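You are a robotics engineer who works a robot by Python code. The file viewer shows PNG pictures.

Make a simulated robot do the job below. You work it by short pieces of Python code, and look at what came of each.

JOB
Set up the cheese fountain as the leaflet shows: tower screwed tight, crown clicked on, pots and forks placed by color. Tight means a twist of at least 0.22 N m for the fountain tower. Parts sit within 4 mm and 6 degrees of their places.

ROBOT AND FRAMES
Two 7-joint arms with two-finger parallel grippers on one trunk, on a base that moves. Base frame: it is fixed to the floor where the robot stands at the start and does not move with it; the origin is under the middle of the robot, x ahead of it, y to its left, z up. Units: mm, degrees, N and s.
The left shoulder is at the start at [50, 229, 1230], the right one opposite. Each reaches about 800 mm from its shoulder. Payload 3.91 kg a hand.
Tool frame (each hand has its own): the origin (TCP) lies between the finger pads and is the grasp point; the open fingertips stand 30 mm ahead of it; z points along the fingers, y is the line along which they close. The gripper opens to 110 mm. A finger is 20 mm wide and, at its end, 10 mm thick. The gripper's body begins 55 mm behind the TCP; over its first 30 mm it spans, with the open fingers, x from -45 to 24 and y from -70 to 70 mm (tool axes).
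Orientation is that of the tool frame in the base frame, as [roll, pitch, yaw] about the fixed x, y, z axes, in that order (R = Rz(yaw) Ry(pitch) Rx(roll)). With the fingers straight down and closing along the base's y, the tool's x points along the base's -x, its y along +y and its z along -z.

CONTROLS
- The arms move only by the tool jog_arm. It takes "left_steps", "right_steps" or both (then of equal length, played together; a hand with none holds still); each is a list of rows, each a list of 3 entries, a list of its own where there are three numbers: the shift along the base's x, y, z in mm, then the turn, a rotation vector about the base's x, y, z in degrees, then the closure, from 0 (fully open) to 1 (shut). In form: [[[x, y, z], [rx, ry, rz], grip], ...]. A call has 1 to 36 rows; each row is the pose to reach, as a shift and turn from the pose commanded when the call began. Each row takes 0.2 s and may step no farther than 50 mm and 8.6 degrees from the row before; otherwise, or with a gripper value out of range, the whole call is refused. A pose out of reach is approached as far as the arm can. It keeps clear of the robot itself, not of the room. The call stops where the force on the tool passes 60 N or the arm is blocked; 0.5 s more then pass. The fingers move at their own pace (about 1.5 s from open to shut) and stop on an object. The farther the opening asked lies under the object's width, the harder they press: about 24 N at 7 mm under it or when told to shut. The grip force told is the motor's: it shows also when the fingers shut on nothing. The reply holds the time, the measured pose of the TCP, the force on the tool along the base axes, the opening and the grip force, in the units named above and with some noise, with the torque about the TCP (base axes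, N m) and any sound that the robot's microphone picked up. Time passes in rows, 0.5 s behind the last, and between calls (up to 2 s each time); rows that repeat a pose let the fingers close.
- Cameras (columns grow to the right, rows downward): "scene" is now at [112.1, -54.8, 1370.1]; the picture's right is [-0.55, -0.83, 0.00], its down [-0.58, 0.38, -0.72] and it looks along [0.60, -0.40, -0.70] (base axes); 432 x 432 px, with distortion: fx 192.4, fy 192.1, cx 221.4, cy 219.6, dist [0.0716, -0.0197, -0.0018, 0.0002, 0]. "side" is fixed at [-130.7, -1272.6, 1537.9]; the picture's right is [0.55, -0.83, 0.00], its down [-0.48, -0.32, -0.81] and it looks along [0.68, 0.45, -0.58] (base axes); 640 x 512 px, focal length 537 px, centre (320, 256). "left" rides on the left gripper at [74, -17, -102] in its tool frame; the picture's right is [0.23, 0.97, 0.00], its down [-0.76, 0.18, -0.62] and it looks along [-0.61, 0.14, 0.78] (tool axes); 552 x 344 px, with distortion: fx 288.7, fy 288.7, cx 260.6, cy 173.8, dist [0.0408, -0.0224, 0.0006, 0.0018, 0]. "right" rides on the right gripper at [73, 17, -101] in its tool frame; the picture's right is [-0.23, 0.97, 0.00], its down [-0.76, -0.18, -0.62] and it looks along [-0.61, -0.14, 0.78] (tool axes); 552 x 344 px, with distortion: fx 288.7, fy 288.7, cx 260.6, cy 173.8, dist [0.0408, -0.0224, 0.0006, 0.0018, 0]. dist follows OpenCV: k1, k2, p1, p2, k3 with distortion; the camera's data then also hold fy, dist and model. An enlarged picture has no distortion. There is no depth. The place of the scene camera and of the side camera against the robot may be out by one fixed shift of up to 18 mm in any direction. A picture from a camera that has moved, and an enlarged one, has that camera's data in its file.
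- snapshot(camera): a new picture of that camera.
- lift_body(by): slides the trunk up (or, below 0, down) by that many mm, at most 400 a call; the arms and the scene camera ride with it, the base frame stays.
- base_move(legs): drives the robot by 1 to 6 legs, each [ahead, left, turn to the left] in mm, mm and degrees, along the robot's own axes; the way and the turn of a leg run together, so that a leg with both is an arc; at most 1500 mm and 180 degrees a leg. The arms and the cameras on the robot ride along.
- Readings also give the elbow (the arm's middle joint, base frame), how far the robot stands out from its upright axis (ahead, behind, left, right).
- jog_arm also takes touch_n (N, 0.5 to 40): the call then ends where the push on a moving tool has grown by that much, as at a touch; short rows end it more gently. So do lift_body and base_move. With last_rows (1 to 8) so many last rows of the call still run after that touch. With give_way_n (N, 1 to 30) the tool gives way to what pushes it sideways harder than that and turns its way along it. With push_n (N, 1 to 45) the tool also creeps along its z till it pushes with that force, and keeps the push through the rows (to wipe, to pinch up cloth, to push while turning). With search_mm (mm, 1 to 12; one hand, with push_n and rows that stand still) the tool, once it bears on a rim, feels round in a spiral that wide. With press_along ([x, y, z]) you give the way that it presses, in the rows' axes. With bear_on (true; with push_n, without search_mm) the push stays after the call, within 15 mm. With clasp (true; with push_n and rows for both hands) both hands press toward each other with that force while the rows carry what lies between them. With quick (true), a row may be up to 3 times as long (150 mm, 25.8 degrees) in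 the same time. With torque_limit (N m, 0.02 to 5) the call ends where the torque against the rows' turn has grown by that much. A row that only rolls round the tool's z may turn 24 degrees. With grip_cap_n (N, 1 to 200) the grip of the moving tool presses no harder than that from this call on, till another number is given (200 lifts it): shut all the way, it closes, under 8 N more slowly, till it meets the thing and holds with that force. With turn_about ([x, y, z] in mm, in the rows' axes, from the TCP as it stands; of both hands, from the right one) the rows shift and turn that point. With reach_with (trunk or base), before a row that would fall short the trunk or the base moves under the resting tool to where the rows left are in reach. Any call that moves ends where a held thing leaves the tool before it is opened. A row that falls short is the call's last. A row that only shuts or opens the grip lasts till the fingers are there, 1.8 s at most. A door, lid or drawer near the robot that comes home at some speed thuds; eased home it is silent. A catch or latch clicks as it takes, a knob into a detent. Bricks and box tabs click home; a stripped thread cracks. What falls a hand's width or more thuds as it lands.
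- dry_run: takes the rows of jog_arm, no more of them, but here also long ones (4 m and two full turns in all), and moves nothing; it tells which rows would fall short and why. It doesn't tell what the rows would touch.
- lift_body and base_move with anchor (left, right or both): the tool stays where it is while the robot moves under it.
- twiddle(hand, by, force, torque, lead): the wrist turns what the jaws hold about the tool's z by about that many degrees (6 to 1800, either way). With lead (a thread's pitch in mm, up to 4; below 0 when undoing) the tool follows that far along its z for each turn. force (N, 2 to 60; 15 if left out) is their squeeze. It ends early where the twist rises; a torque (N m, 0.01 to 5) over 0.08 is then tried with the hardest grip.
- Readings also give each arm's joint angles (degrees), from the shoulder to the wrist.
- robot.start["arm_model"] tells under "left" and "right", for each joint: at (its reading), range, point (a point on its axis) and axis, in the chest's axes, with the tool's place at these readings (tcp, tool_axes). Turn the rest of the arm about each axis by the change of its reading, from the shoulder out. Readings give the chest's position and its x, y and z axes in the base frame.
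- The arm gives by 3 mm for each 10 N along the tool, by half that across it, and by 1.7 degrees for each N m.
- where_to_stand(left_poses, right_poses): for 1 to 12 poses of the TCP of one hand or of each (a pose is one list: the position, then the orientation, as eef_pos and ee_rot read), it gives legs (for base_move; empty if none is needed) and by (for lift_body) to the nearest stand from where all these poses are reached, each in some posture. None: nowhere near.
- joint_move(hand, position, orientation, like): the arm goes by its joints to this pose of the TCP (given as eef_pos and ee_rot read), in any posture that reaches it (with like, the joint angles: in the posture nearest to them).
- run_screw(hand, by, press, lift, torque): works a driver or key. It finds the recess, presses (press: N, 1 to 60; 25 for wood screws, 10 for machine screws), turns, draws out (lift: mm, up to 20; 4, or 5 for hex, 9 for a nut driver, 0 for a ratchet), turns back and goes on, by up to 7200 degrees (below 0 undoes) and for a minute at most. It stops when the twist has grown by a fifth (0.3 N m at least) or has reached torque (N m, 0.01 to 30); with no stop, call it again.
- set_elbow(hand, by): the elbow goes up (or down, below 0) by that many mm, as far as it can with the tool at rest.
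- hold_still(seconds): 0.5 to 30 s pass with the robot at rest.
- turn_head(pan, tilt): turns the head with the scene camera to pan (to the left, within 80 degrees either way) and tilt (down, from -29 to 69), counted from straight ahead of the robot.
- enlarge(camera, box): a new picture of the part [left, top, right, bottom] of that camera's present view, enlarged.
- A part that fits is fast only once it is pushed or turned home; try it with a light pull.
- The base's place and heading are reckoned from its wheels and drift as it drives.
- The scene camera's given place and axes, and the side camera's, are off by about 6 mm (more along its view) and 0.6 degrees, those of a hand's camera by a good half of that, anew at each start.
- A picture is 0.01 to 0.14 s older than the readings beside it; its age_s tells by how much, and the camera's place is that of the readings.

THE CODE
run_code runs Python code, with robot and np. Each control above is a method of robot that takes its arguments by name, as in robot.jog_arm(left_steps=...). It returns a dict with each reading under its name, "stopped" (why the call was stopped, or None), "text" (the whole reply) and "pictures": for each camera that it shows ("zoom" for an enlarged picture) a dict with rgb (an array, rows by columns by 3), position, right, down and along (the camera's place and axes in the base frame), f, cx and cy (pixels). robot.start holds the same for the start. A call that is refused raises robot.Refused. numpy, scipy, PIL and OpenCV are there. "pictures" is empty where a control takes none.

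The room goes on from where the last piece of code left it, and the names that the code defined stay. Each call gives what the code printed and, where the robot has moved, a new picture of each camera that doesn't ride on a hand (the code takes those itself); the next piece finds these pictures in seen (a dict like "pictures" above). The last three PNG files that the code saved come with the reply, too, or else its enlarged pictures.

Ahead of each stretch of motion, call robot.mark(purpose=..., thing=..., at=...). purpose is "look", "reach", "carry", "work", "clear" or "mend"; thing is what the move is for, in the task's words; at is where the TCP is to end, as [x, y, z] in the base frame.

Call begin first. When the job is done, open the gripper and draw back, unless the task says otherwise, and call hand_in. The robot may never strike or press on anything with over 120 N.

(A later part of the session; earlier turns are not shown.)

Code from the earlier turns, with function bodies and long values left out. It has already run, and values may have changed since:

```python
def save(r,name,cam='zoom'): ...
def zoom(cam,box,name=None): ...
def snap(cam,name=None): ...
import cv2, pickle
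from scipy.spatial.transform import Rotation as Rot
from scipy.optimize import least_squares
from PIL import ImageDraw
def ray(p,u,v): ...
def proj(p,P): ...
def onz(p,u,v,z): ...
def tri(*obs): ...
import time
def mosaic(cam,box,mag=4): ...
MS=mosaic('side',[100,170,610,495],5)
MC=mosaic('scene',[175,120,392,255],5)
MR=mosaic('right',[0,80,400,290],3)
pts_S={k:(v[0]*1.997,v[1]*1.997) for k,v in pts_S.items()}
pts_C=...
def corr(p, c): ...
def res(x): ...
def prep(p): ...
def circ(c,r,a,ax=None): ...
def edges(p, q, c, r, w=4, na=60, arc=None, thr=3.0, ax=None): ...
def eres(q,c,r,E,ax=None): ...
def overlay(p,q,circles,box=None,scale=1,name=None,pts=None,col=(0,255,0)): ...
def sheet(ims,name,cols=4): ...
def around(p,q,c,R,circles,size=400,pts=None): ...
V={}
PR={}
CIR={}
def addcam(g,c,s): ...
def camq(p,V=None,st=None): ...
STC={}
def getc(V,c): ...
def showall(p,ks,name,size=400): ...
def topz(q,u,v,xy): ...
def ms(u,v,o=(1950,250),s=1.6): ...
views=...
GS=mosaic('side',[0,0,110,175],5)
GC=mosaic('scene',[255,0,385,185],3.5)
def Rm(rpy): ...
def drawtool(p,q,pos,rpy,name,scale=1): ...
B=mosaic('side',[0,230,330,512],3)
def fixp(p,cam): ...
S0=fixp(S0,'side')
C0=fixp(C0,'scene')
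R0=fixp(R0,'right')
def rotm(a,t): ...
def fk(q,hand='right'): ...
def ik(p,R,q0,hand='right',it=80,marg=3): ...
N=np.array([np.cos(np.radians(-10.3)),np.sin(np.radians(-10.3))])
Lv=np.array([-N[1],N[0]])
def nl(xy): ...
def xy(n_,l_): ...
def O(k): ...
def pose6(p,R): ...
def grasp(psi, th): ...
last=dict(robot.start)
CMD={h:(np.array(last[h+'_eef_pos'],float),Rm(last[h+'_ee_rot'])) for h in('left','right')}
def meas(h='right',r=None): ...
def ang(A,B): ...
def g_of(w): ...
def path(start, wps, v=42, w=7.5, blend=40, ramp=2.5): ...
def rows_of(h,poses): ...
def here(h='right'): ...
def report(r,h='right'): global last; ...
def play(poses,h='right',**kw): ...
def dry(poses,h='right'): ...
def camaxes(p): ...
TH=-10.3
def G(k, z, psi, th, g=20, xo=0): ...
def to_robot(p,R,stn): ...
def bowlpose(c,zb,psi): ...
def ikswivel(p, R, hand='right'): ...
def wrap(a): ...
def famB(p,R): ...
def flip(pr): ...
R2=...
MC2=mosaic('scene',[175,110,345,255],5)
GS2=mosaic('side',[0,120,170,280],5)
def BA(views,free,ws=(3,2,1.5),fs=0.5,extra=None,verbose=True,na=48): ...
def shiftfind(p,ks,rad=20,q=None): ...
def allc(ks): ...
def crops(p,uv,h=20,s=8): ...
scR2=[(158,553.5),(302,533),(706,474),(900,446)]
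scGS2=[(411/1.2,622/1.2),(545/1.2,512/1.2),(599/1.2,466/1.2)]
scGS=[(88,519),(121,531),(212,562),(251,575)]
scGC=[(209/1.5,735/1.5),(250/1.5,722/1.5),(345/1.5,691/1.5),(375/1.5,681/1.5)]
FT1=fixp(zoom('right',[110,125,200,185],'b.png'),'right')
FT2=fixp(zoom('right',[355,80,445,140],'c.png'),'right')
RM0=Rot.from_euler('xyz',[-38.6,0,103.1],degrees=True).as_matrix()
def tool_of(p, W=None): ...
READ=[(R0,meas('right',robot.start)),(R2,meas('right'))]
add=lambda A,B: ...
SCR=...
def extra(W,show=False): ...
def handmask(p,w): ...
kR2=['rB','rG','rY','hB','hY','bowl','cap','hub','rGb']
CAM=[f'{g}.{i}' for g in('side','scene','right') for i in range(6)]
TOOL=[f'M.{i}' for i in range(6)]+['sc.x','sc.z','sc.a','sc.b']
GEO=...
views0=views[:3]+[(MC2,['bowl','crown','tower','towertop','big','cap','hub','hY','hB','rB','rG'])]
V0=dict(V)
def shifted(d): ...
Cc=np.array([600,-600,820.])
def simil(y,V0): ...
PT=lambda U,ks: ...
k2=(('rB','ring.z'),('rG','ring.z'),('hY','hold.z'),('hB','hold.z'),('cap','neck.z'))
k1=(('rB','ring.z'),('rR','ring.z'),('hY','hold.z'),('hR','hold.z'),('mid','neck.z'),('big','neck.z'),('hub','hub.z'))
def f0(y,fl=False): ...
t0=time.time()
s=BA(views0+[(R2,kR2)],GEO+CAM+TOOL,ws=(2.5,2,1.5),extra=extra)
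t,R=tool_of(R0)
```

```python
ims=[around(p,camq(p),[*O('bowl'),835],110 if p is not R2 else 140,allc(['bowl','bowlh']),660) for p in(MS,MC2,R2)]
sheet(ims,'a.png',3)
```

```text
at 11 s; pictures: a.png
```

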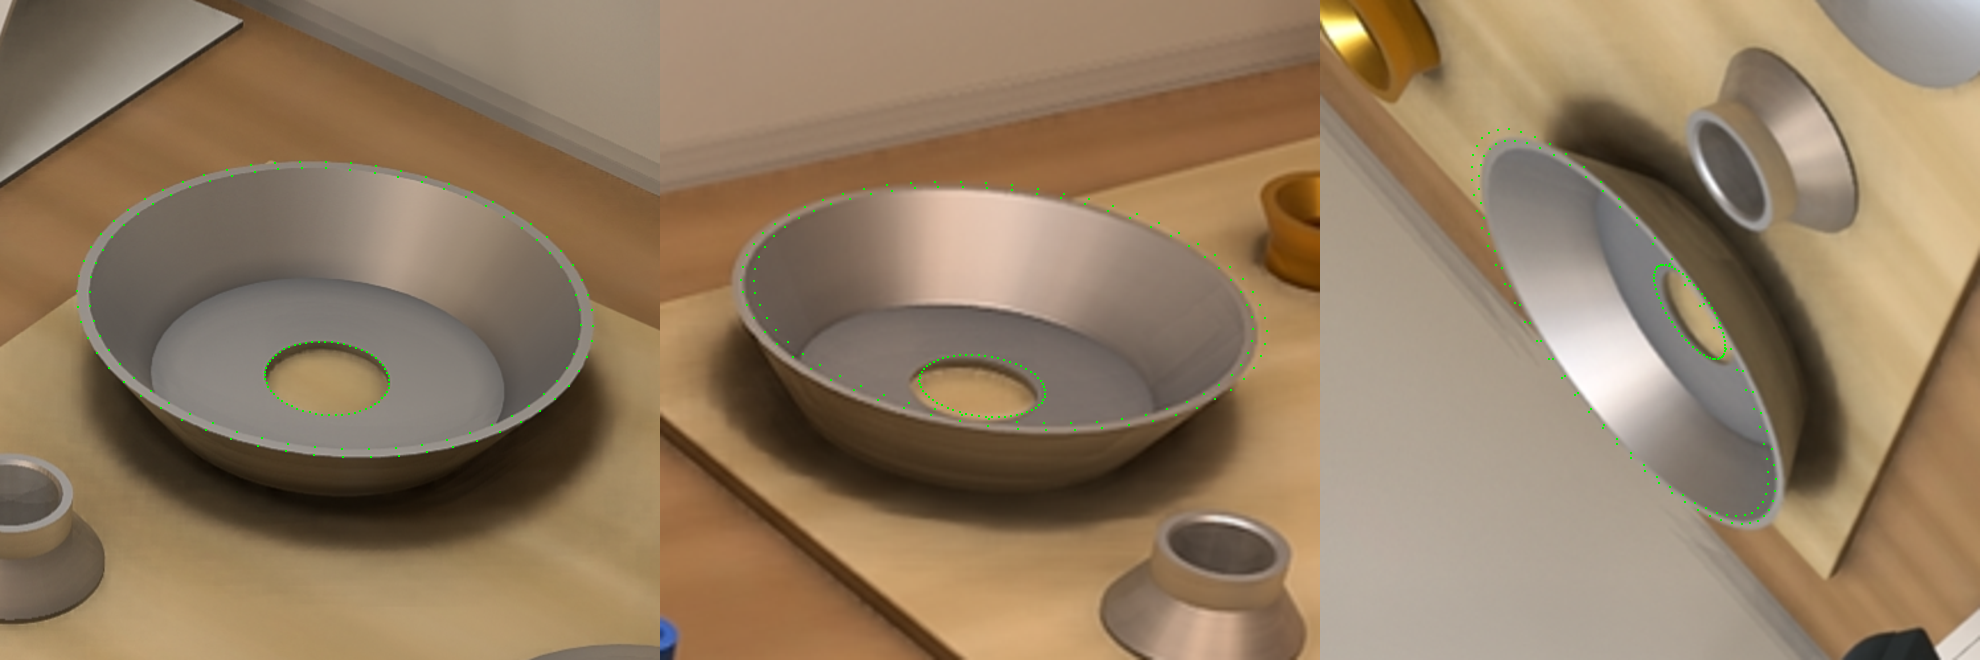

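```python
qS=camq(MS); P=np.r_[O('bowl'),V['bowl.z']]; d=(P-qS['position']); d/=np.linalg.norm(d); P+=4.5*d
V['bowl.x'],V['bowl.y']=P[:2]; V['bowl.zb']+=P[2]-V['bowl.z']; V['bowl.z']=P[2]
V['bowl.rf']=59; CIR['bowlh']=[('bowl','bowl.zb','bowl.rh',None),('bowl','bowl.zb','bowl.rf',(100,260))]; GEO.append('bowl.rf')
views0[3]=(MC2,['bowl','bowlh','crown','tower','towertop','big','cap','hub','hY','hB','rB','rG'])
s=BA(views0+[(R2,kR2)],GEO+CAM+TOOL,ws=(2.5,1.5,1.5),extra=extra)
print({k:round(float(V[k]),2) for k in GEO}); print({k:round(float(V[k]),2) for k in CAM+TOOL})
qS,qC=camq(MS),camq(MC)
for k in('fR','fY','fG','fB'):
    X,e=tri((qS,*pts_S[k]),(qC,*pts_C[k])); print(k,X,e); V[k+'.x'],V[k+'.y']=X[:2]
qB=camq(B); e1=onz(qB,240,5,805.5);e2=onz(qB,988,622,805.5); print('edge',nl(e1),nl(e2))
ims=[around(p,camq(p),[*O('bowl'),835],110 if p is not R2 else 140,allc(['bowl','bowlh']),500) for p in(MS,MC2,R2)]
sheet(ims,'a.png',3)
u=proj(camq(MC2),[*O('tower'),910])[0]; print(u); overlay(MC2,camq(MC2),allc(['tower','towertop']),[u[0]-100,u[1]-120,u[0]+120,u[1]+120],4,'b.png');
```

```text
side 0.13 {'seal': 0.58}
scene 0.16 {'pY': 0.62, 'pG': 0.5}
right 0.17 {}
scene 0.15 {}
right 0.33 {'rY': 0.6, 'bowl': 0.62}
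{'hub.x': 620.86, 'hub.y': -441.6, 'hG.x': 700.37, 'hG.y': -305.08, 'hR.x': 627.51, 'hR.y': -291.97, 'hB.x': 648.15, 'hB.y': -597.68, 'hY.x': 575.17, 'hY.y': -584.52, 'rR.x': 527.27, 'rR.y': -288.95, 'rY.x': 505.07, 'rY.y': -373.56, 'rG.x': 488.54, 'rG.y': -465.26, 'rB.x': 480.04, 'rB.y': -552.38, 'mid.x': 502.6, 'mid.y': -785.7, 'cap.x': 617.59, 'cap.y': -804.71, 'seal.x': 555.98, 'seal.y': -899.44, 'big.x': 633.65, 'big.y': -1018.9, 'small.x': 478.57, 'small.y': -1109.59, 'sp1.x': 520.78, 'sp1.y': -964.95, 'sp2.x': 515.19, 'sp2.y': -1025.73, 'sp3.x': 675.8, 'sp3.y': -1143.25, 'pR.x': 469.65, 'pR.y': -869.63, 'pB.x': 446.42, 'pB.y': -950.6, 'pY.x': 614.07, 'pY.y': -1145.87, 'pG.x': 697.68, 'pG.y': -1220.73, 'crown.x': 754.4, 'crown.y': -1017.81, 'bowl.x': 755.82, 'bowl.y': -844.47, 'ring.z': 829.09, 'ring.ro': 28.84, 'ring.ri': 25.87, 'mat.z': 815.29, 'hold.z': 864.5, 'hold.ro': 8.94, 'seal.z': 818.77, 'seal.ro': 28.64, 'seal.ri': 20.89, 'sp.z': 824.2, 'sp.ro': 20.74, 'neck.z': 837.94, 'neck.ro': 19.85, 'skirt.z': 810.38, 'mid.r': 52.81, 'big.r': 63.59, 'small.r': 41.71, 'cap.r': 30.89, 'pot.z': 855.82, 'pot.ro': 23.75, 'crown.z': 833.86, 'crown.ro': 26.65, 'bowl.z': 845.62, 'bowl.ro': 85.18, 'bowl.ri': 81.02, 'tray.z': 810.5, 'hub.zb': 866.43, 'hub.r': 19.78, 'hub.z': 892.94, 'base.rt': 57.43, 'base.rb': 65.53, 'nut.z': 834.89, 'nut.r': 27.69, 'tower.z': 1001.71, 'tower.ri': 10.73, 'bowl.zb': 813.8, 'bowl.rh': 20.89, 'tower.x': 764.61, 'tower.y': -1130.54, 'bowl.rf': 59.15}
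{'side.0': -5.73, 'side.1': 4.95, 'side.2': 20.02, 'side.3': 0.04, 'side.4': -0.11, 'side.5': -0.07, 'scene.0': -0.11, 'scene.1': 12.21, 'scene.2': 10.21, 'scene.3': 0.25, 'scene.4': 0.71, 'scene.5': 0.04, 'right.0': -1.11, 'right.1': -0.63, 'right.2': -8.61, 'right.3': 0.16, 'right.4': -0.37, 'right.5': 0.1, 'M.0': 72.79, 'M.1': 16.67, 'M.2': -100.76, 'M.3': 0.04, 'M.4': 0.07, 'M.5': 0.09, 'sc.x': 23.56, 'sc.z': -64.0, 'sc.a': 24.89, 'sc.b': 45.32}
fR [  428.86 -1179.96   957.45] [0.3, 0.3]
fY [  503.17 -1188.85   956.68] [0.0, 0.0]
fG [  577.51 -1199.     956.54] [0.2, 0.2]
fB [  650.83 -1207.84   955.77] [0.1, 0.1]
edge [493.41 -64.6 ] [ 488.5  -912.45]
[682.98 144.68]
at 11 s; pictures: a.png, b.png
```

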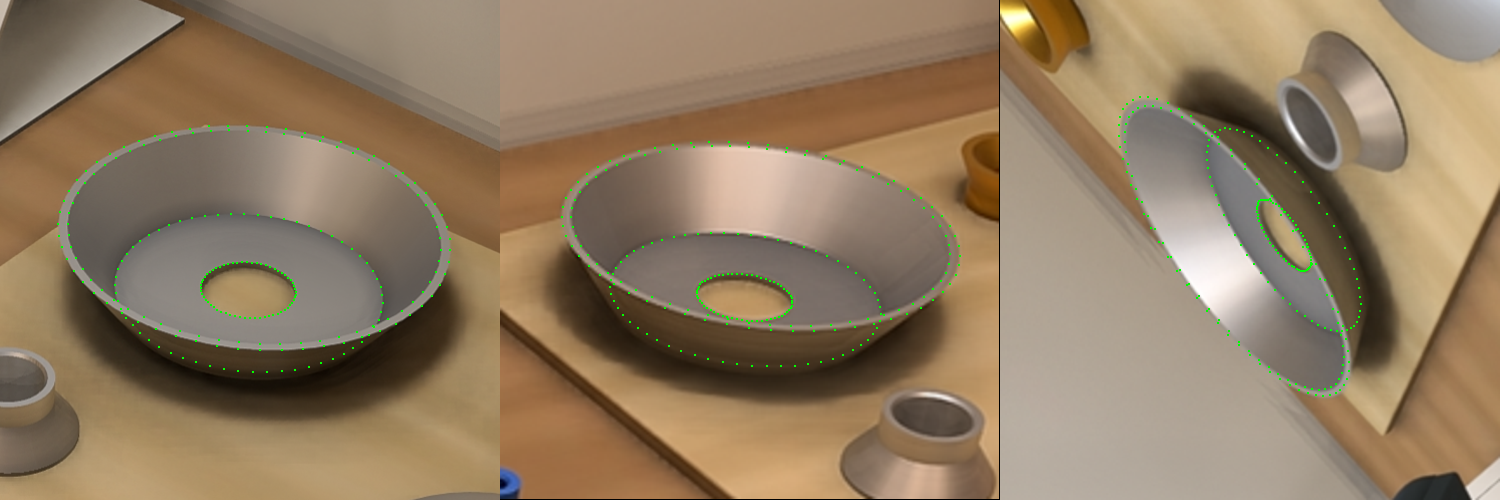

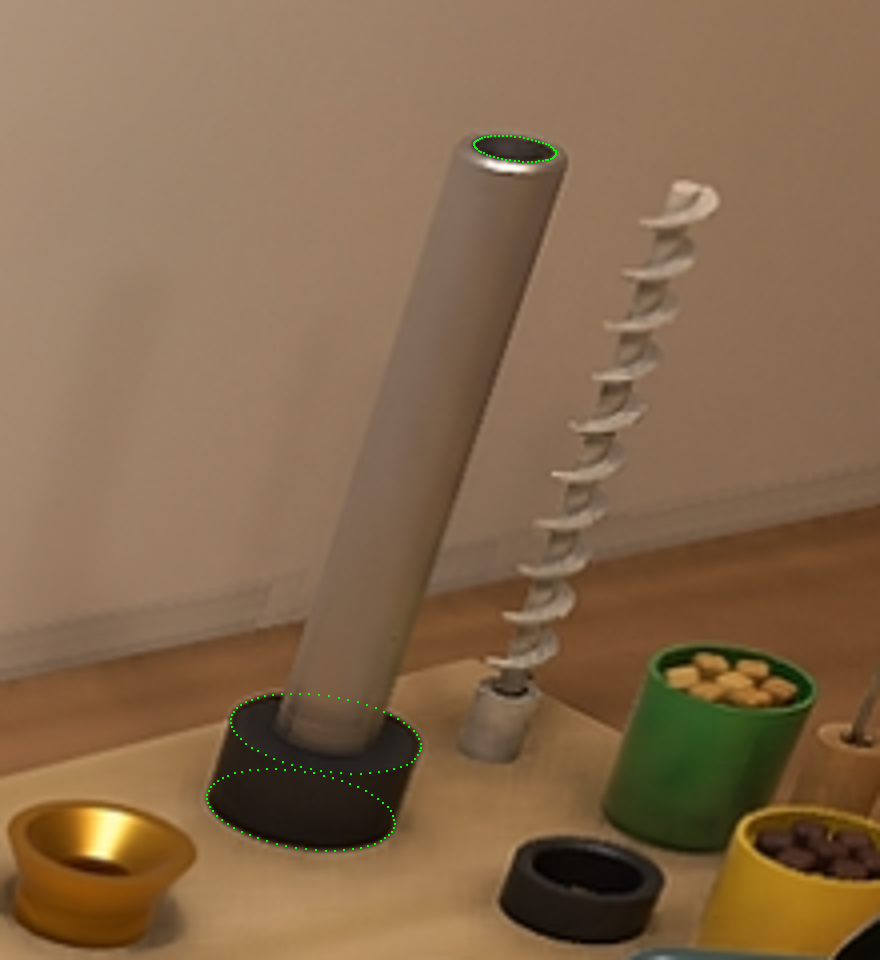

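```python
qC2=camq(MC2)
Xt=tri((qS,*ms(712,306)),(qC2,582+687/4-.5,24+187/4-.5)); Xf=tri((qS,*ms(545,813)),(qC2,582+511/4-.5,24+690/4-.5)); print(Xt,Xf)
V['auger.x'],V['auger.y']=(Xt[0][:2]+Xf[0][:2])/2
stn=(170,-655,52,1230)
D=xy(stn[0],stn[1])-[0,0]; th=np.radians(stn[2]+TH)
v=(th/2)/np.sin(th/2)*rotm([0,0,1],-np.degrees(th)/2)[:2,:2]@D; print(D,v)
Rz=rotm([0,0,1],np.degrees(th)); tp=Rz@CMD['right'][0]+np.r_[D,0]
robot.mark(purpose='reach',thing='bowl',at=[float(x) for x in tp])
r=robot.base_move(legs=[[float(v[0]),float(v[1]),float(np.degrees(th))]]); report(r); print(r['text']); print(tp)
```

```text
(array([  759.31, -1214.62,   978.56]), [0.2, 0.2]) (array([  759.6 , -1216.21,   829.95]), [0.4, 0.4])
[  50.15 -674.84] [-197.66 -663.03]
t 16.9 stop: None | eef_pos=[659.7, -830.7, 1019.0] ee_rot=[-144.9, 0.0, -87.8] wrist_force=[-0.3, 0.1, 1.2] ft_torque=[-0.01, -0.01, 0.03] width=109.8 grip_force=0.1 joint angles=[-27.8, 49.0, 42.0, 128.2, 38.1, -91.4, -46.7] elbow=[366.1, -1041.6, 1053.6] chest z 1228.0 
time: 16.9
left_eef_pos: [48.6, -170.9, 1019.6]
left_ee_rot: [180.0, -8.0, 44.2]
left_wrist_force: [-0.3, -0.6, -0.6]
left_ft_torque: [-0.04, -0.01, -0.02]
left_width: 110.2
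left_grip_force: 0.0
left_joint angles: [116.8, 89.4, -121.4, 126.9, -97.5, 79.8, 38.3]
left_elbow: [-265.0, -244.4, 1229.8]
right_eef_pos: [659.7, -830.7, 1019.0]
right_ee_rot: [-144.9, 0.0, -87.8]
right_wrist_force: [-0.3, 0.1, 1.2]
right_ft_torque: [-0.01, -0.01, 0.03]
right_width: 109.8
right_grip_force: 0.1
right_joint angles: [-27.8, 49.0, 42.0, 128.2, 38.1, -91.4, -46.7]
right_elbow: [366.1, -1041.6, 1053.6]
trunk travel left (down, up): [-449.0, 54.0]
robot x, y, heading: [55.2, -680.1, 44.0]
stands out: [433.0, 295.0, 601.0, 579.0]
chest position: [58.1, -681.3, 1228.0]
chest axes: [[0.7176, 0.6964, -0.0002], [-0.6964, 0.7176, -0.0001], [0.0, 0.0002, 1.0]]
head pan, tilt: [-33.5, 44.1]
[ 644.29 -848.98 1019.24]
at 17 s; pictures: scene, side
```

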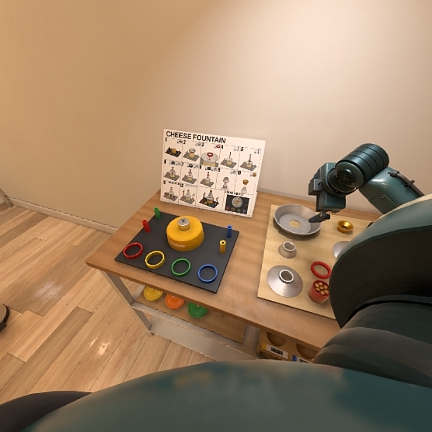

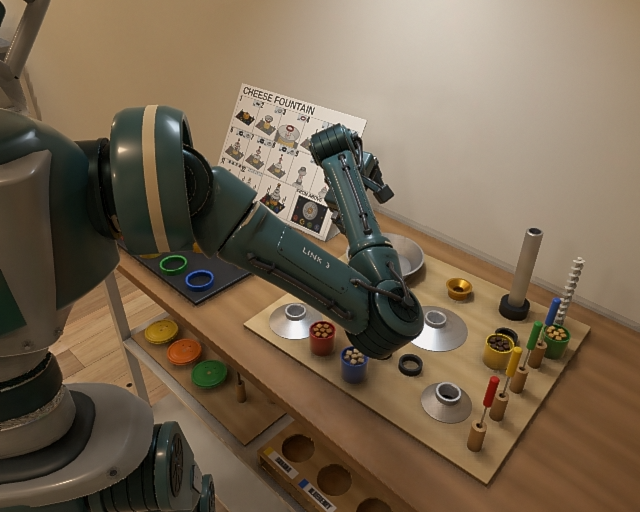

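```python
def retool():
    # take the commanded pose anew from the hand camera's place
    p=fixp(snap('right'),'right'); CMD['right']=tool_of(p); READ.append((p,meas('right'))); return p
RA=mosaic('right',[0,0,552,270],2.5); CA=mosaic('scene',[115,190,355,305],4.5)
retool(); print(CMD['right'][0],pose6(*CMD['right'])[3:])
CMD['left']=meas('left')
handmask(RA,110)
kCA=['rR','rY','rG','rB','hR','hY','hG','hB','hub','hubtop','mid','cap','crown','bowlh','seal']
print(shiftfind(CA,['rR','rY'],40),shiftfind(CA,['mid','cap'],40))
overlay(CA,camq(CA),allc(kCA),name='a.png',scale=1.2); overlay(RA,camq(RA),allc(kCA+['bowl','big']),name='b.png',scale=1);
```

```text
[ 657.11 -829.88 1018.18] [-144.96814640291348, 0.008159675267111087, -87.69907304527993]
(np.float64(5.635865548419967), -8, 10) (np.float64(4.307574027042209), -4, -3)
at 17 s; pictures: a.png, b.png
```

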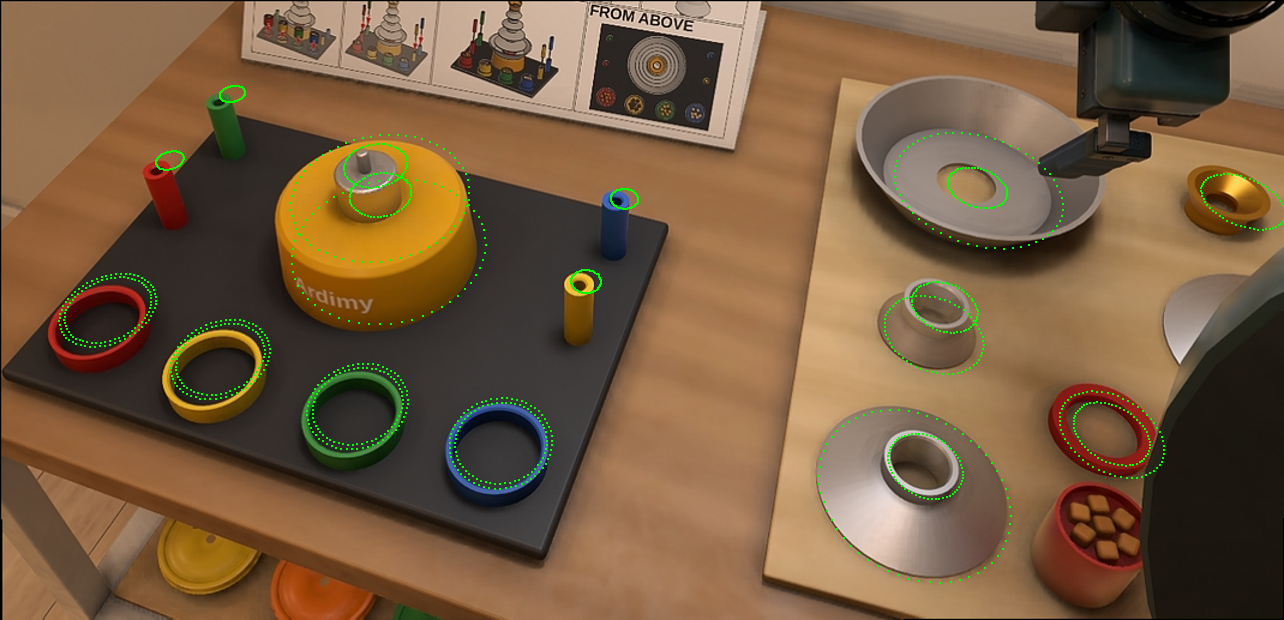

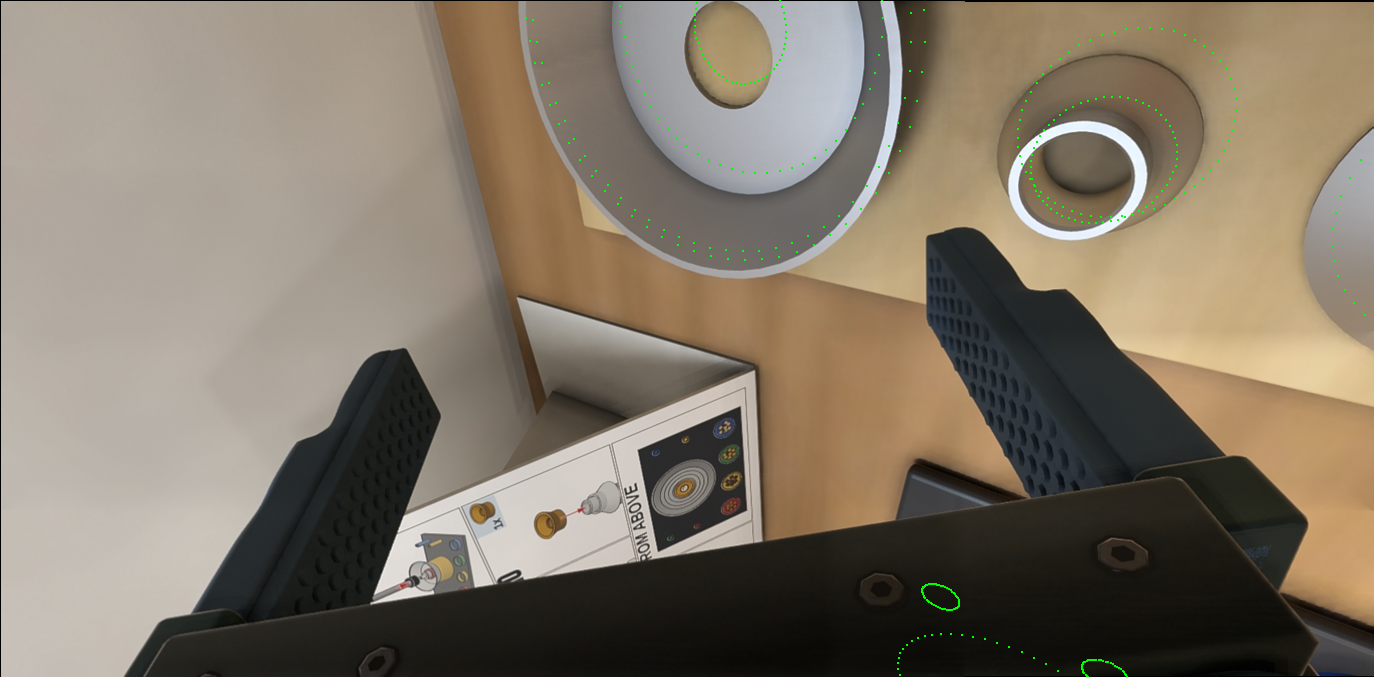

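```python
STC['A']=(55.,-680.); V.update({'A.x':0.,'A.y':0.,'A.h':0.}); CA['st']='A'; RA['st']='A'
def station_init(st,vs,rad=25):
    ob=[]
    for p,ks in vs:
        q=camq(p)
        for k in ks:
            _,dx,dy=shiftfind(p,[k],rad); c=getc(V,CIR[k][0])[0]; ob.append((p,c,proj(q,c)[0]+[dx,dy]))
    ks=[st+'.x',st+'.y',st+'.h']
    def f(y):
        W=dict(V); W.update(zip(ks,y)); return np.concatenate([proj(camq(p,W),c)[0]-u for p,c,u in ob])
    s=least_squares(f,[V[k] for k in ks],loss='soft_l1'); V.update(zip(ks,s.x)); print(s.x,s.fun.round(1))
station_init('A',[(CA,['rR','rY','rG','rB','hY','hB','mid','cap','crown'])],16)
kRA=['bowl','bowlh','cap','mid']
VIEWS=views0+[(R2,kR2),(CA,kCA),(RA,kRA)]
s=BA(VIEWS[-2:-1],['A.x','A.y','A.h'],ws=(2.5,1.5),verbose=2); print(shiftfind(RA,['bowl','bowlh'],8),shiftfind(RA,['cap'],8))
s=BA(VIEWS,GEO+CAM+TOOL+['A.x','A.y','A.h'],ws=(3,2,1.5),extra=extra)
print({k:round(float(V[k]),2) for k in GEO}); print({k:round(float(V[k]),2) for k in CAM+TOOL+['A.x','A.y','A.h']})
overlay(CA,camq(CA),allc(kCA),name='a.png',scale=1.2); overlay(RA,camq(RA),allc(kRA),name='b.png',scale=1);
```

```text
[ 0.98  9.1  -1.39] [-0.6 -0.5 -0.1  0.1  0.3  0.2  0.  -0.1  0.5 -0.3 -0.2 -0.2  1.1  0.3 -0.5 -0.1 -0.5  0.6]
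scene 0.2 {'rR': 0.28, 'rY': 0.17, 'rG': 0.17, 'rB': 0.15, 'hR': 0.3, 'hY': 0.16, 'hG': 0.23, 'hB': 0.13, 'hub': 0.12, 'hubtop': 0.16, 'mid': 0.23, 'cap': 0.07, 'crown': 0.44, 'bowlh': 0.32, 'seal': 0.38}
(np.float64(5.230544589441763), -6, 4) (np.float64(2.230206045186518), -6, -2)
side 0.13 {'seal': 0.59}
scene 0.16 {'pY': 0.65, 'pG': 0.53}
right 0.19 {'hubtop': 0.5}
scene 0.14 {}
right 0.35 {'rY': 0.63, 'bowl': 0.65}
scene 0.13 {}
right 0.63 {'bowl': 0.61, 'bowlh': 0.9, 'cap': 0.57}
{'hub.x': 620.95, 'hub.y': -441.64, 'hG.x': 700.7, 'hG.y': -305.15, 'hR.x': 627.6, 'hR.y': -291.94, 'hB.x': 648.32, 'hB.y': -597.78, 'hY.x': 575.22, 'hY.y': -584.61, 'rR.x': 527.34, 'rR.y': -288.96, 'rY.x': 505.13, 'rY.y': -373.58, 'rG.x': 488.58, 'rG.y': -465.32, 'rB.x': 480.07, 'rB.y': -552.46, 'mid.x': 502.67, 'mid.y': -785.84, 'cap.x': 617.79, 'cap.y': -804.89, 'seal.x': 556.22, 'seal.y': -899.61, 'big.x': 633.92, 'big.y': -1019.2, 'small.x': 478.65, 'small.y': -1109.95, 'sp1.x': 520.96, 'sp1.y': -965.18, 'sp2.x': 515.37, 'sp2.y': -1026.02, 'sp3.x': 676.25, 'sp3.y': -1143.65, 'pR.x': 469.72, 'pR.y': -869.82, 'pB.x': 446.46, 'pB.y': -950.83, 'pY.x': 614.35, 'pY.y': -1146.28, 'pG.x': 698.11, 'pG.y': -1221.2, 'crown.x': 754.82, 'crown.y': -1018.15, 'bowl.x': 756.13, 'bowl.y': -844.71, 'ring.z': 829.09, 'ring.ro': 28.85, 'ring.ri': 25.82, 'mat.z': 815.29, 'hold.z': 864.59, 'hold.ro': 8.93, 'seal.z': 818.72, 'seal.ro': 28.68, 'seal.ri': 20.95, 'sp.z': 824.12, 'sp.ro': 20.77, 'neck.z': 837.94, 'neck.ro': 19.87, 'skirt.z': 810.36, 'mid.r': 52.89, 'big.r': 63.65, 'small.r': 41.76, 'cap.r': 30.89, 'pot.z': 855.81, 'pot.ro': 23.77, 'crown.z': 833.94, 'crown.ro': 26.68, 'bowl.z': 845.74, 'bowl.ro': 85.26, 'bowl.ri': 81.1, 'tray.z': 810.44, 'hub.zb': 866.53, 'hub.r': 19.81, 'hub.z': 893.0, 'base.rt':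 57.46, 'base.rb': 65.46, 'nut.z': 834.88, 'nut.r': 27.71, 'tower.z': 1001.83, 'tower.ri': 10.74, 'bowl.zb': 813.94, 'bowl.rh': 20.91, 'tower.x': 765.1, 'tower.y': -1130.92, 'bowl.rf': 59.19}
{'side.0': -6.04, 'side.1': 5.21, 'side.2': 19.22, 'side.3': 0.06, 'side.4': -0.08, 'side.5': -0.09, 'scene.0': 0.49, 'scene.1': 12.47, 'scene.2': 9.61, 'scene.3': 0.27, 'scene.4': 0.66, 'scene.5': 0.06, 'right.0': -1.43, 'right.1': -0.81, 'right.2': -8.85, 'right.3': 0.13, 'right.4': -0.33, 'right.5': 0.1, 'M.0': 72.73, 'M.1': 16.8, 'M.2': -100.8, 'M.3': 0.01, 'M.4': 0.04, 'M.5': 0.06, 'sc.x': 23.91, 'sc.z': -64.27, 'sc.a': 24.84, 'sc.b': 45.23, 'A.x': 1.12, 'A.y': 8.47, 'A.h': -1.35}
at 17 s; pictures: a.png, b.png
```

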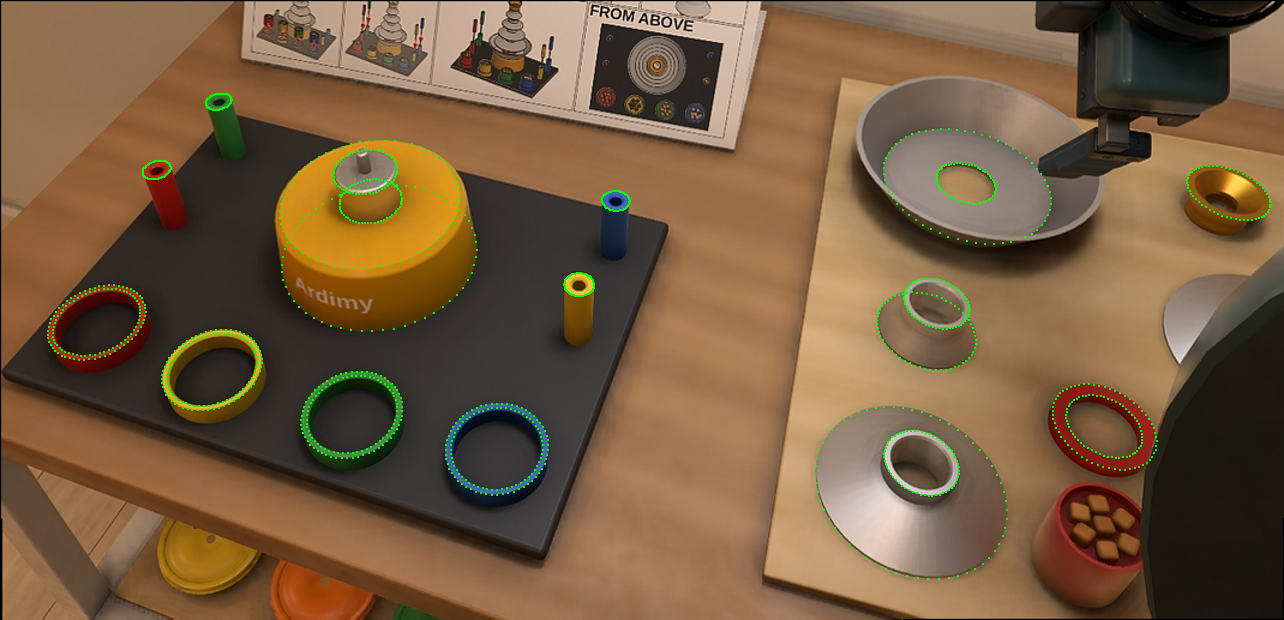

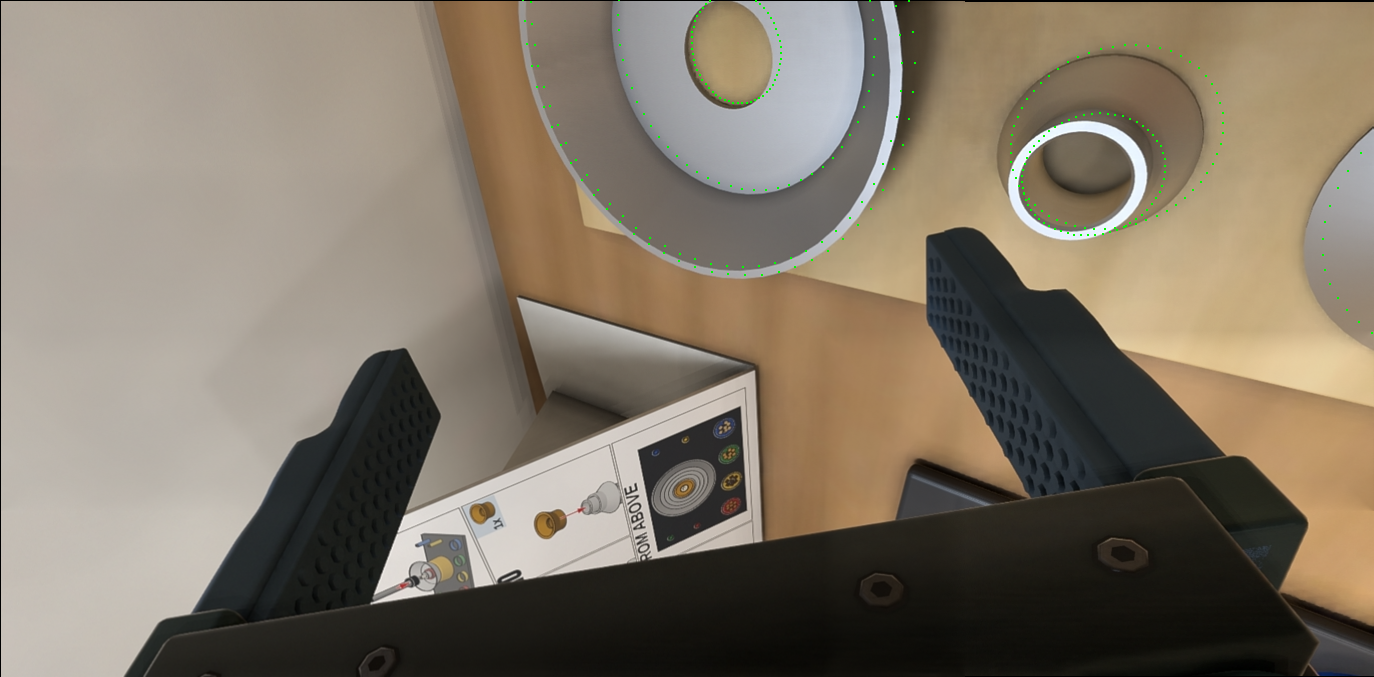

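```python
STC['Ac']=STC['A']; V.update({'Ac.x':V['A.x'],'Ac.y':V['A.y'],'Ac.h':V['A.h']}); CA['st']='Ac'
ob=[(np.r_[O('bowl'),V['bowl.zb']],(728,55)),(np.r_[O('cap'),V['neck.z']],(1078,180))]
def f(y):
    W=dict(V); W['A.x'],W['A.y']=y; return np.concatenate([proj(camq(RA,W),c)[0]-u for c,u in ob])
s=least_squares(f,[V['A.x'],V['A.y']]); print(s.x,s.fun); V['A.x'],V['A.y']=s.x
s=BA([(RA,kRA)],['A.x','A.y'],ws=(6,4,3),verbose=2)
STA=['A.x','A.y','A.h','Ac.x','Ac.y','Ac.h']
ex2=lambda W:np.r_[extra(W),(W['A.h']-W['Ac.h'])/0.03]
s=BA(VIEWS,GEO+CAM+TOOL+STA,ws=(3,2,1.5),extra=ex2)
print({k:round(float(V[k]),2) for k in GEO}); print({k:round(float(V[k]),2) for k in CAM+TOOL+STA}); extra(V,True)
overlay(RA,camq(RA),allc(kRA),name='b.png',scale=1);
```

```text
[-2.04  7.18] [ 0.33 -0.98 -0.26  0.77]
right 0.19 {'bowl': 0.21, 'bowlh': 0.15, 'cap': 0.22, 'mid': 0.72}
side 0.14 {'seal': 0.59}
scene 0.16 {'pY': 0.63, 'pG': 0.54}
right 0.2 {}
scene 0.14 {}
right 0.36 {'rY': 0.65, 'bowl': 0.63}
scene 0.14 {}
right 0.1 {}
{'hub.x': 621.03, 'hub.y': -441.6, 'hG.x': 700.86, 'hG.y': -305.04, 'hR.x': 627.73, 'hR.y': -291.82, 'hB.x': 648.39, 'hB.y': -597.8, 'hY.x': 575.27, 'hY.y': -584.62, 'rR.x': 527.41, 'rR.y': -288.83, 'rY.x': 505.17, 'rY.y': -373.49, 'rG.x': 488.6, 'rG.y': -465.27, 'rB.x': 480.07, 'rB.y': -552.45, 'mid.x': 502.71, 'mid.y': -785.94, 'cap.x': 617.92, 'cap.y': -805.02, 'seal.x': 556.24, 'seal.y': -899.76, 'big.x': 633.99, 'big.y': -1019.39, 'small.x': 478.64, 'small.y': -1110.18, 'sp1.x': 520.98, 'sp1.y': -965.35, 'sp2.x': 515.37, 'sp2.y': -1026.21, 'sp3.x': 676.3, 'sp3.y': -1143.9, 'pR.x': 469.72, 'pR.y': -869.94, 'pB.x': 446.44, 'pB.y': -951.0, 'pY.x': 614.37, 'pY.y': -1146.53, 'pG.x': 698.15, 'pG.y': -1221.49, 'crown.x': 754.9, 'crown.y': -1018.36, 'bowl.x': 756.15,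 'bowl.y': -844.85, 'ring.z': 828.99, 'ring.ro': 28.86, 'ring.ri': 25.82, 'mat.z': 815.18, 'hold.z': 864.5, 'hold.ro': 8.93, 'seal.z': 818.56, 'seal.ro': 28.69, 'seal.ri': 20.97, 'sp.z': 823.96, 'sp.ro': 20.77, 'neck.z': 837.77, 'neck.ro': 19.87, 'skirt.z': 810.16, 'mid.r': 52.92, 'big.r': 63.66, 'small.r': 41.77, 'cap.r': 30.86, 'pot.z': 855.67, 'pot.ro': 23.78, 'crown.z': 833.79, 'crown.ro': 26.69, 'bowl.z': 845.65, 'bowl.ro': 85.31, 'bowl.ri': 81.17, 'tray.z': 810.27, 'hub.zb': 866.46, 'hub.r': 19.82, 'hub.z': 892.94, 'base.rt': 57.49, 'base.rb': 65.49, 'nut.z': 834.72, 'nut.r': 27.72, 'tower.z': 1001.74, 'tower.ri': 10.75, 'bowl.zb': 813.85, 'bowl.rh': 20.92, 'tower.x': 765.19, 'tower.y': -1131.18, 'bowl.rf': 59.22}
{'side.0': -5.87, 'side.1': 5.36, 'side.2': 18.83, 'side.3': 0.06, 'side.4': -0.08, 'side.5': -0.08, 'scene.0': 0.38, 'scene.1': 12.5, 'scene.2': 9.37, 'scene.3': 0.27, 'scene.4': 0.66, 'scene.5': 0.07, 'right.0': -1.43, 'right.1': -0.82, 'right.2': -9.0, 'right.3': 0.13, 'right.4': -0.33, 'right.5': 0.11, 'M.0': 72.73, 'M.1': 16.78, 'M.2': -100.8, 'M.3': 0.02, 'M.4': 0.04, 'M.5': 0.06, 'sc.x': 23.95, 'sc.z': -64.34, 'sc.a': 24.86, 'sc.b': 45.27, 'A.x': -2.92, 'A.y': 6.24, 'A.h': -1.35, 'Ac.x': 1.21, 'Ac.y': 8.37, 'Ac.h': -1.35}
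[ 0.1 -0.5 -0.1 -0.3  0.5 -0.2  0.2  0.1]
[ 1.6 -2.4  1.  -1.4  0.7 -1.3]
[ 0.3  0.7 -0.2  0.4 -1.2 -0.1 -1.7 -0.2]
[ 0.  -0.4 -0.5 -0.2 -0.5 -0.3 -0.2 -0.5]
[ 0.7 -0.7  0.9 -0. ]
[-0.7 -0.4 -0.5  1.6]
[ 1.  -0.1 -1.6 -0.8  0.8 -0.4]
[ 0.2 -0.  -0.9 -0.5  0.5  1.2]
[-2.4  0.7 -0.8 -0.   0.3  0.4]
at 17 s; pictures: b.png
```

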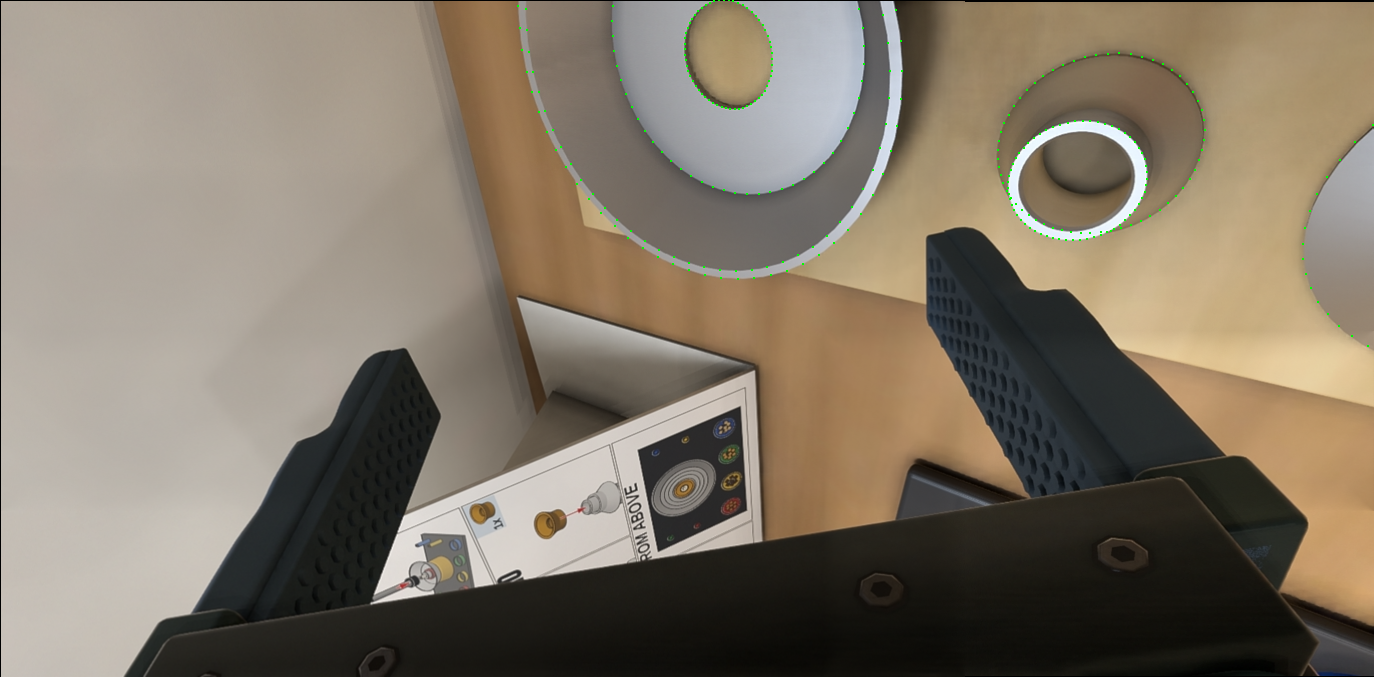

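```python
def stT(st,W=None):
    W=W or V; Rz=rotm([0,0,1],W[st+'.h']); c=np.array([*STC[st],0]); return Rz,c-Rz@c+[W[st+'.x'],W[st+'.y'],0]
def setT(st,Rz,t):
    c=np.array([*STC[st],0]); V[st+'.h']=np.degrees(np.arctan2(Rz[1,0],Rz[0,0])); V[st+'.x'],V[st+'.y']=(t-c+Rz@c)[:2]
NONOBJ={'side','scene','right','left','M','sc'}
def rebase(st):
    global TH,N,Lv,ORG
    Rz,t=stT(st); Ri,ti=Rz.T,-Rz.T@t
    for s_ in list(STC):
        A,b=stT(s_); setT(s_,Ri@A,Ri@b+ti)
    for k in list(V):
        g,c=k.split('.')
        if c=='x' and g not in NONOBJ and g not in STC: V[g+'.x'],V[g+'.y']=(Ri@[V[g+'.x'],V[g+'.y'],0]+ti)[:2]
    TH+=np.degrees(np.arctan2(Ri[1,0],Ri[0,0])); N=Ri[:2,:2]@N; Lv=Ri[:2,:2]@Lv; ORG=Ri[:2,:2]@ORG+ti[:2]
ORG=np.zeros(2)
def nl(p): p=np.array(p)[:2]-ORG; return np.array([p@N,p@Lv])
def xy(n_,l_): return ORG+n_*N+l_*Lv
STC['S0']=(600.,-700.); V.update({'S0.x':0.,'S0.y':0.,'S0.h':0.})
for p in(MS,MC,MR,MC2,R2,GS,GS2,GC,FT1,FT2,R0,B,S0): p['st']='S0'
_tool_raw=tool_of
def tool_of(p,W=None,raw=False):
    t,R=_tool_raw(p,W)
    if not raw and p.get('st'): A,b=stT(p['st'],W); return A@t+b,A@R
    return t,R
def handmask(p,w):
    t,R=tool_of(p); q=camq(p); m=np.full(p['rgb'].shape[:2],255,'uint8')
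    for lo,hi in(([-11,w/2-1,-55],[11,w/2+11,31]),([-11,-w/2-11,-55],[11,-w/2+1,31]),([-11,w/2,-55],[12,w/2+16,12]),([-11,-w/2-16,-55],[12,-w/2,12]),([-22,-66,-90],[25,66,-55])):
        c=np.array([[x,y,z] for x in(lo[0],hi[0]) for y in(lo[1],hi[1]) for z in(lo[2],hi[2])])
        u=proj({k:v for k,v in q.items() if k!='dist'},c@R.T+t); cv2.fillConvexPoly(m,cv2.convexHull(u.round().astype(np.int32)),0)
    p['mask']=m
def extra(W,show=False):
    out=[]
    for p,ph,uv,ys,sg in SCR:
        t,R=tool_of(ph,W); P=np.array([[W['sc.x'],(-1 if y[0]=='-' else 1)*W['sc.'+y[-1]],W['sc.z']] for y in ys])@R.T+t
        out.append(((proj(camq(p,W),P)-uv)/(sg*1.5)).ravel())
    t,R=tool_of(FT1,W)
    for p,uv,y in((FT1,[(320,82),(402,238)],-55),(FT2,[(111,82),(111,262)],55)):
        out.append(((proj(camq(p,W),np.array([[10,y,30],[-10,y,30]])@R.T+t)-uv)/10).ravel())
    for p,(t0,R0_) in READ:
        t,R=tool_of(p,W,True); out.append(np.r_[(t-t0)/1.0,np.degrees(Rot.from_matrix(R@R0_.T).as_rotvec())/0.15])
    if show:
        for o in out: print(o.round(1))
    return np.concatenate(out)
qS0=camq(MS); lf=[tri((qS0,277*1.997,47*1.997),(camq(MC2),*proj(camq(MC2),onz(qS0,277*1.997,47*1.997,808))[0]))[0],onz(qS0,563*1.997,177*1.997,808)]
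print('leaflet foot',[nl(x) for x in lf],'top',[nl(X).tolist()+[X[2]] for X in(tri((camq(S0),244,83),(camq(C0),149,127))[0],tri((camq(S0),367,120),(camq(C0),238,115))[0])])
rebase('A'); print(TH,{k:V[k] for k in V if k.split('.')[0] in STC})
for k in 'hub bowl seal auger tower big mid small cap crown sp1 sp2 sp3 pR pY pG pB fR fY fG fB rR rY rG rB hR hY hG hB'.split(): print(k,nl(O(k)).round(0),end='; ')
SH=np.array(last['robot x, y, heading'][:2])+rotm([0,0,1],44)[:2,:2]@[50,-229]; print('shoulder',nl(SH),nl(last['robot x, y, heading']))
# shape of the hand, from the scene camera
GC2=mosaic('scene',[295,135,420,235],4.5); GC2['st']='Ac'; t,R=tool_of(RA); drawtool(GC2,camq(GC2),t,pose6(t,R)[3:],'a.png',1.8)
t,R=tool_of(R2); t0,R0_=tool_of(R0)
im=drawtool(GS2,camq(GS2),t,pose6(t,R)[3:],'b.png',1.2); d=ImageDraw.Draw(im)
Ac=R.T@camaxes(camq(R2)); pc=R.T@(camq(R2)['position']-t); print(pc,Ac)
c=np.array([pc+Ac@[x,y,z] for x in(-14,14) for y in(-14,14) for z in(-20,6)]); u=(proj(camq(GS2),c@R.T+t)+.5)*1.2
for i in range(8):
    for b in(1,2,4):
        if not i&b: d.line([*u[i],*u[i|b]],fill=(255,0,255))
im.crop((100,350,500,750)).resize((800,800)).save('b.png')
```

```text
leaflet foot [array([ 848.65, -117.54]), array([ 881.64, -527.89])] top [[1007.3800644634068, -104.9808802569984, np.float64(1064.6844414731997)], [1024.3265886043816, -522.617756866113, np.float64(1065.1403331561366)]]
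-8.95065904310848 {'A.x': np.float64(0.0), 'A.y': np.float64(0.0), 'A.h': np.float64(-4.680028958651756e-17), 'Ac.x': np.float64(4.073954004023975), 'Ac.y': np.float64(2.2232928001084247), 'Ac.h': np.float64(0.0014833499770996528), 'S0.x': np.float64(3.3819279204544728), 'S0.y': np.float64(6.667278464310357), 'S0.h': np.float64(1.3493409568915202)}
hub [ 690. -323.]; bowl [ 895. -696.]; seal [ 708. -786.]; auger [  965. -1060.]; tower [ 955. -976.]; big [ 806. -890.]; mid [ 635. -683.]; small [  669. -1007.]; cap [ 752. -682.]; crown [ 925. -867.]; sp1 [ 685. -857.]; sp2 [ 691. -918.]; sp3 [  870. -1005.]; pR [ 618. -772.]; pY [  809. -1018.]; pG [  905. -1077.]; pB [ 609. -856.]; fR [  633. -1084.]; fY [  708. -1080.]; fG [  783. -1076.]; fB [  856. -1072.]; rR [ 571. -190.]; rY [ 564. -277.]; rG [ 564. -370.]; rB [ 571. -458.]; hR [ 670. -175.]; hY [ 671. -472.]; hG [ 744. -175.]; hB [ 745. -472.]; shoulder [ 384.82 -751.72] [ 171.93 -653.65]
[  79.14   16.81 -107.32] [[-0.23 -0.76 -0.6 ]
 [ 0.97 -0.18 -0.15]
 [ 0.   -0.62  0.78]]
at 17 s; pictures: a.png, b.png
```

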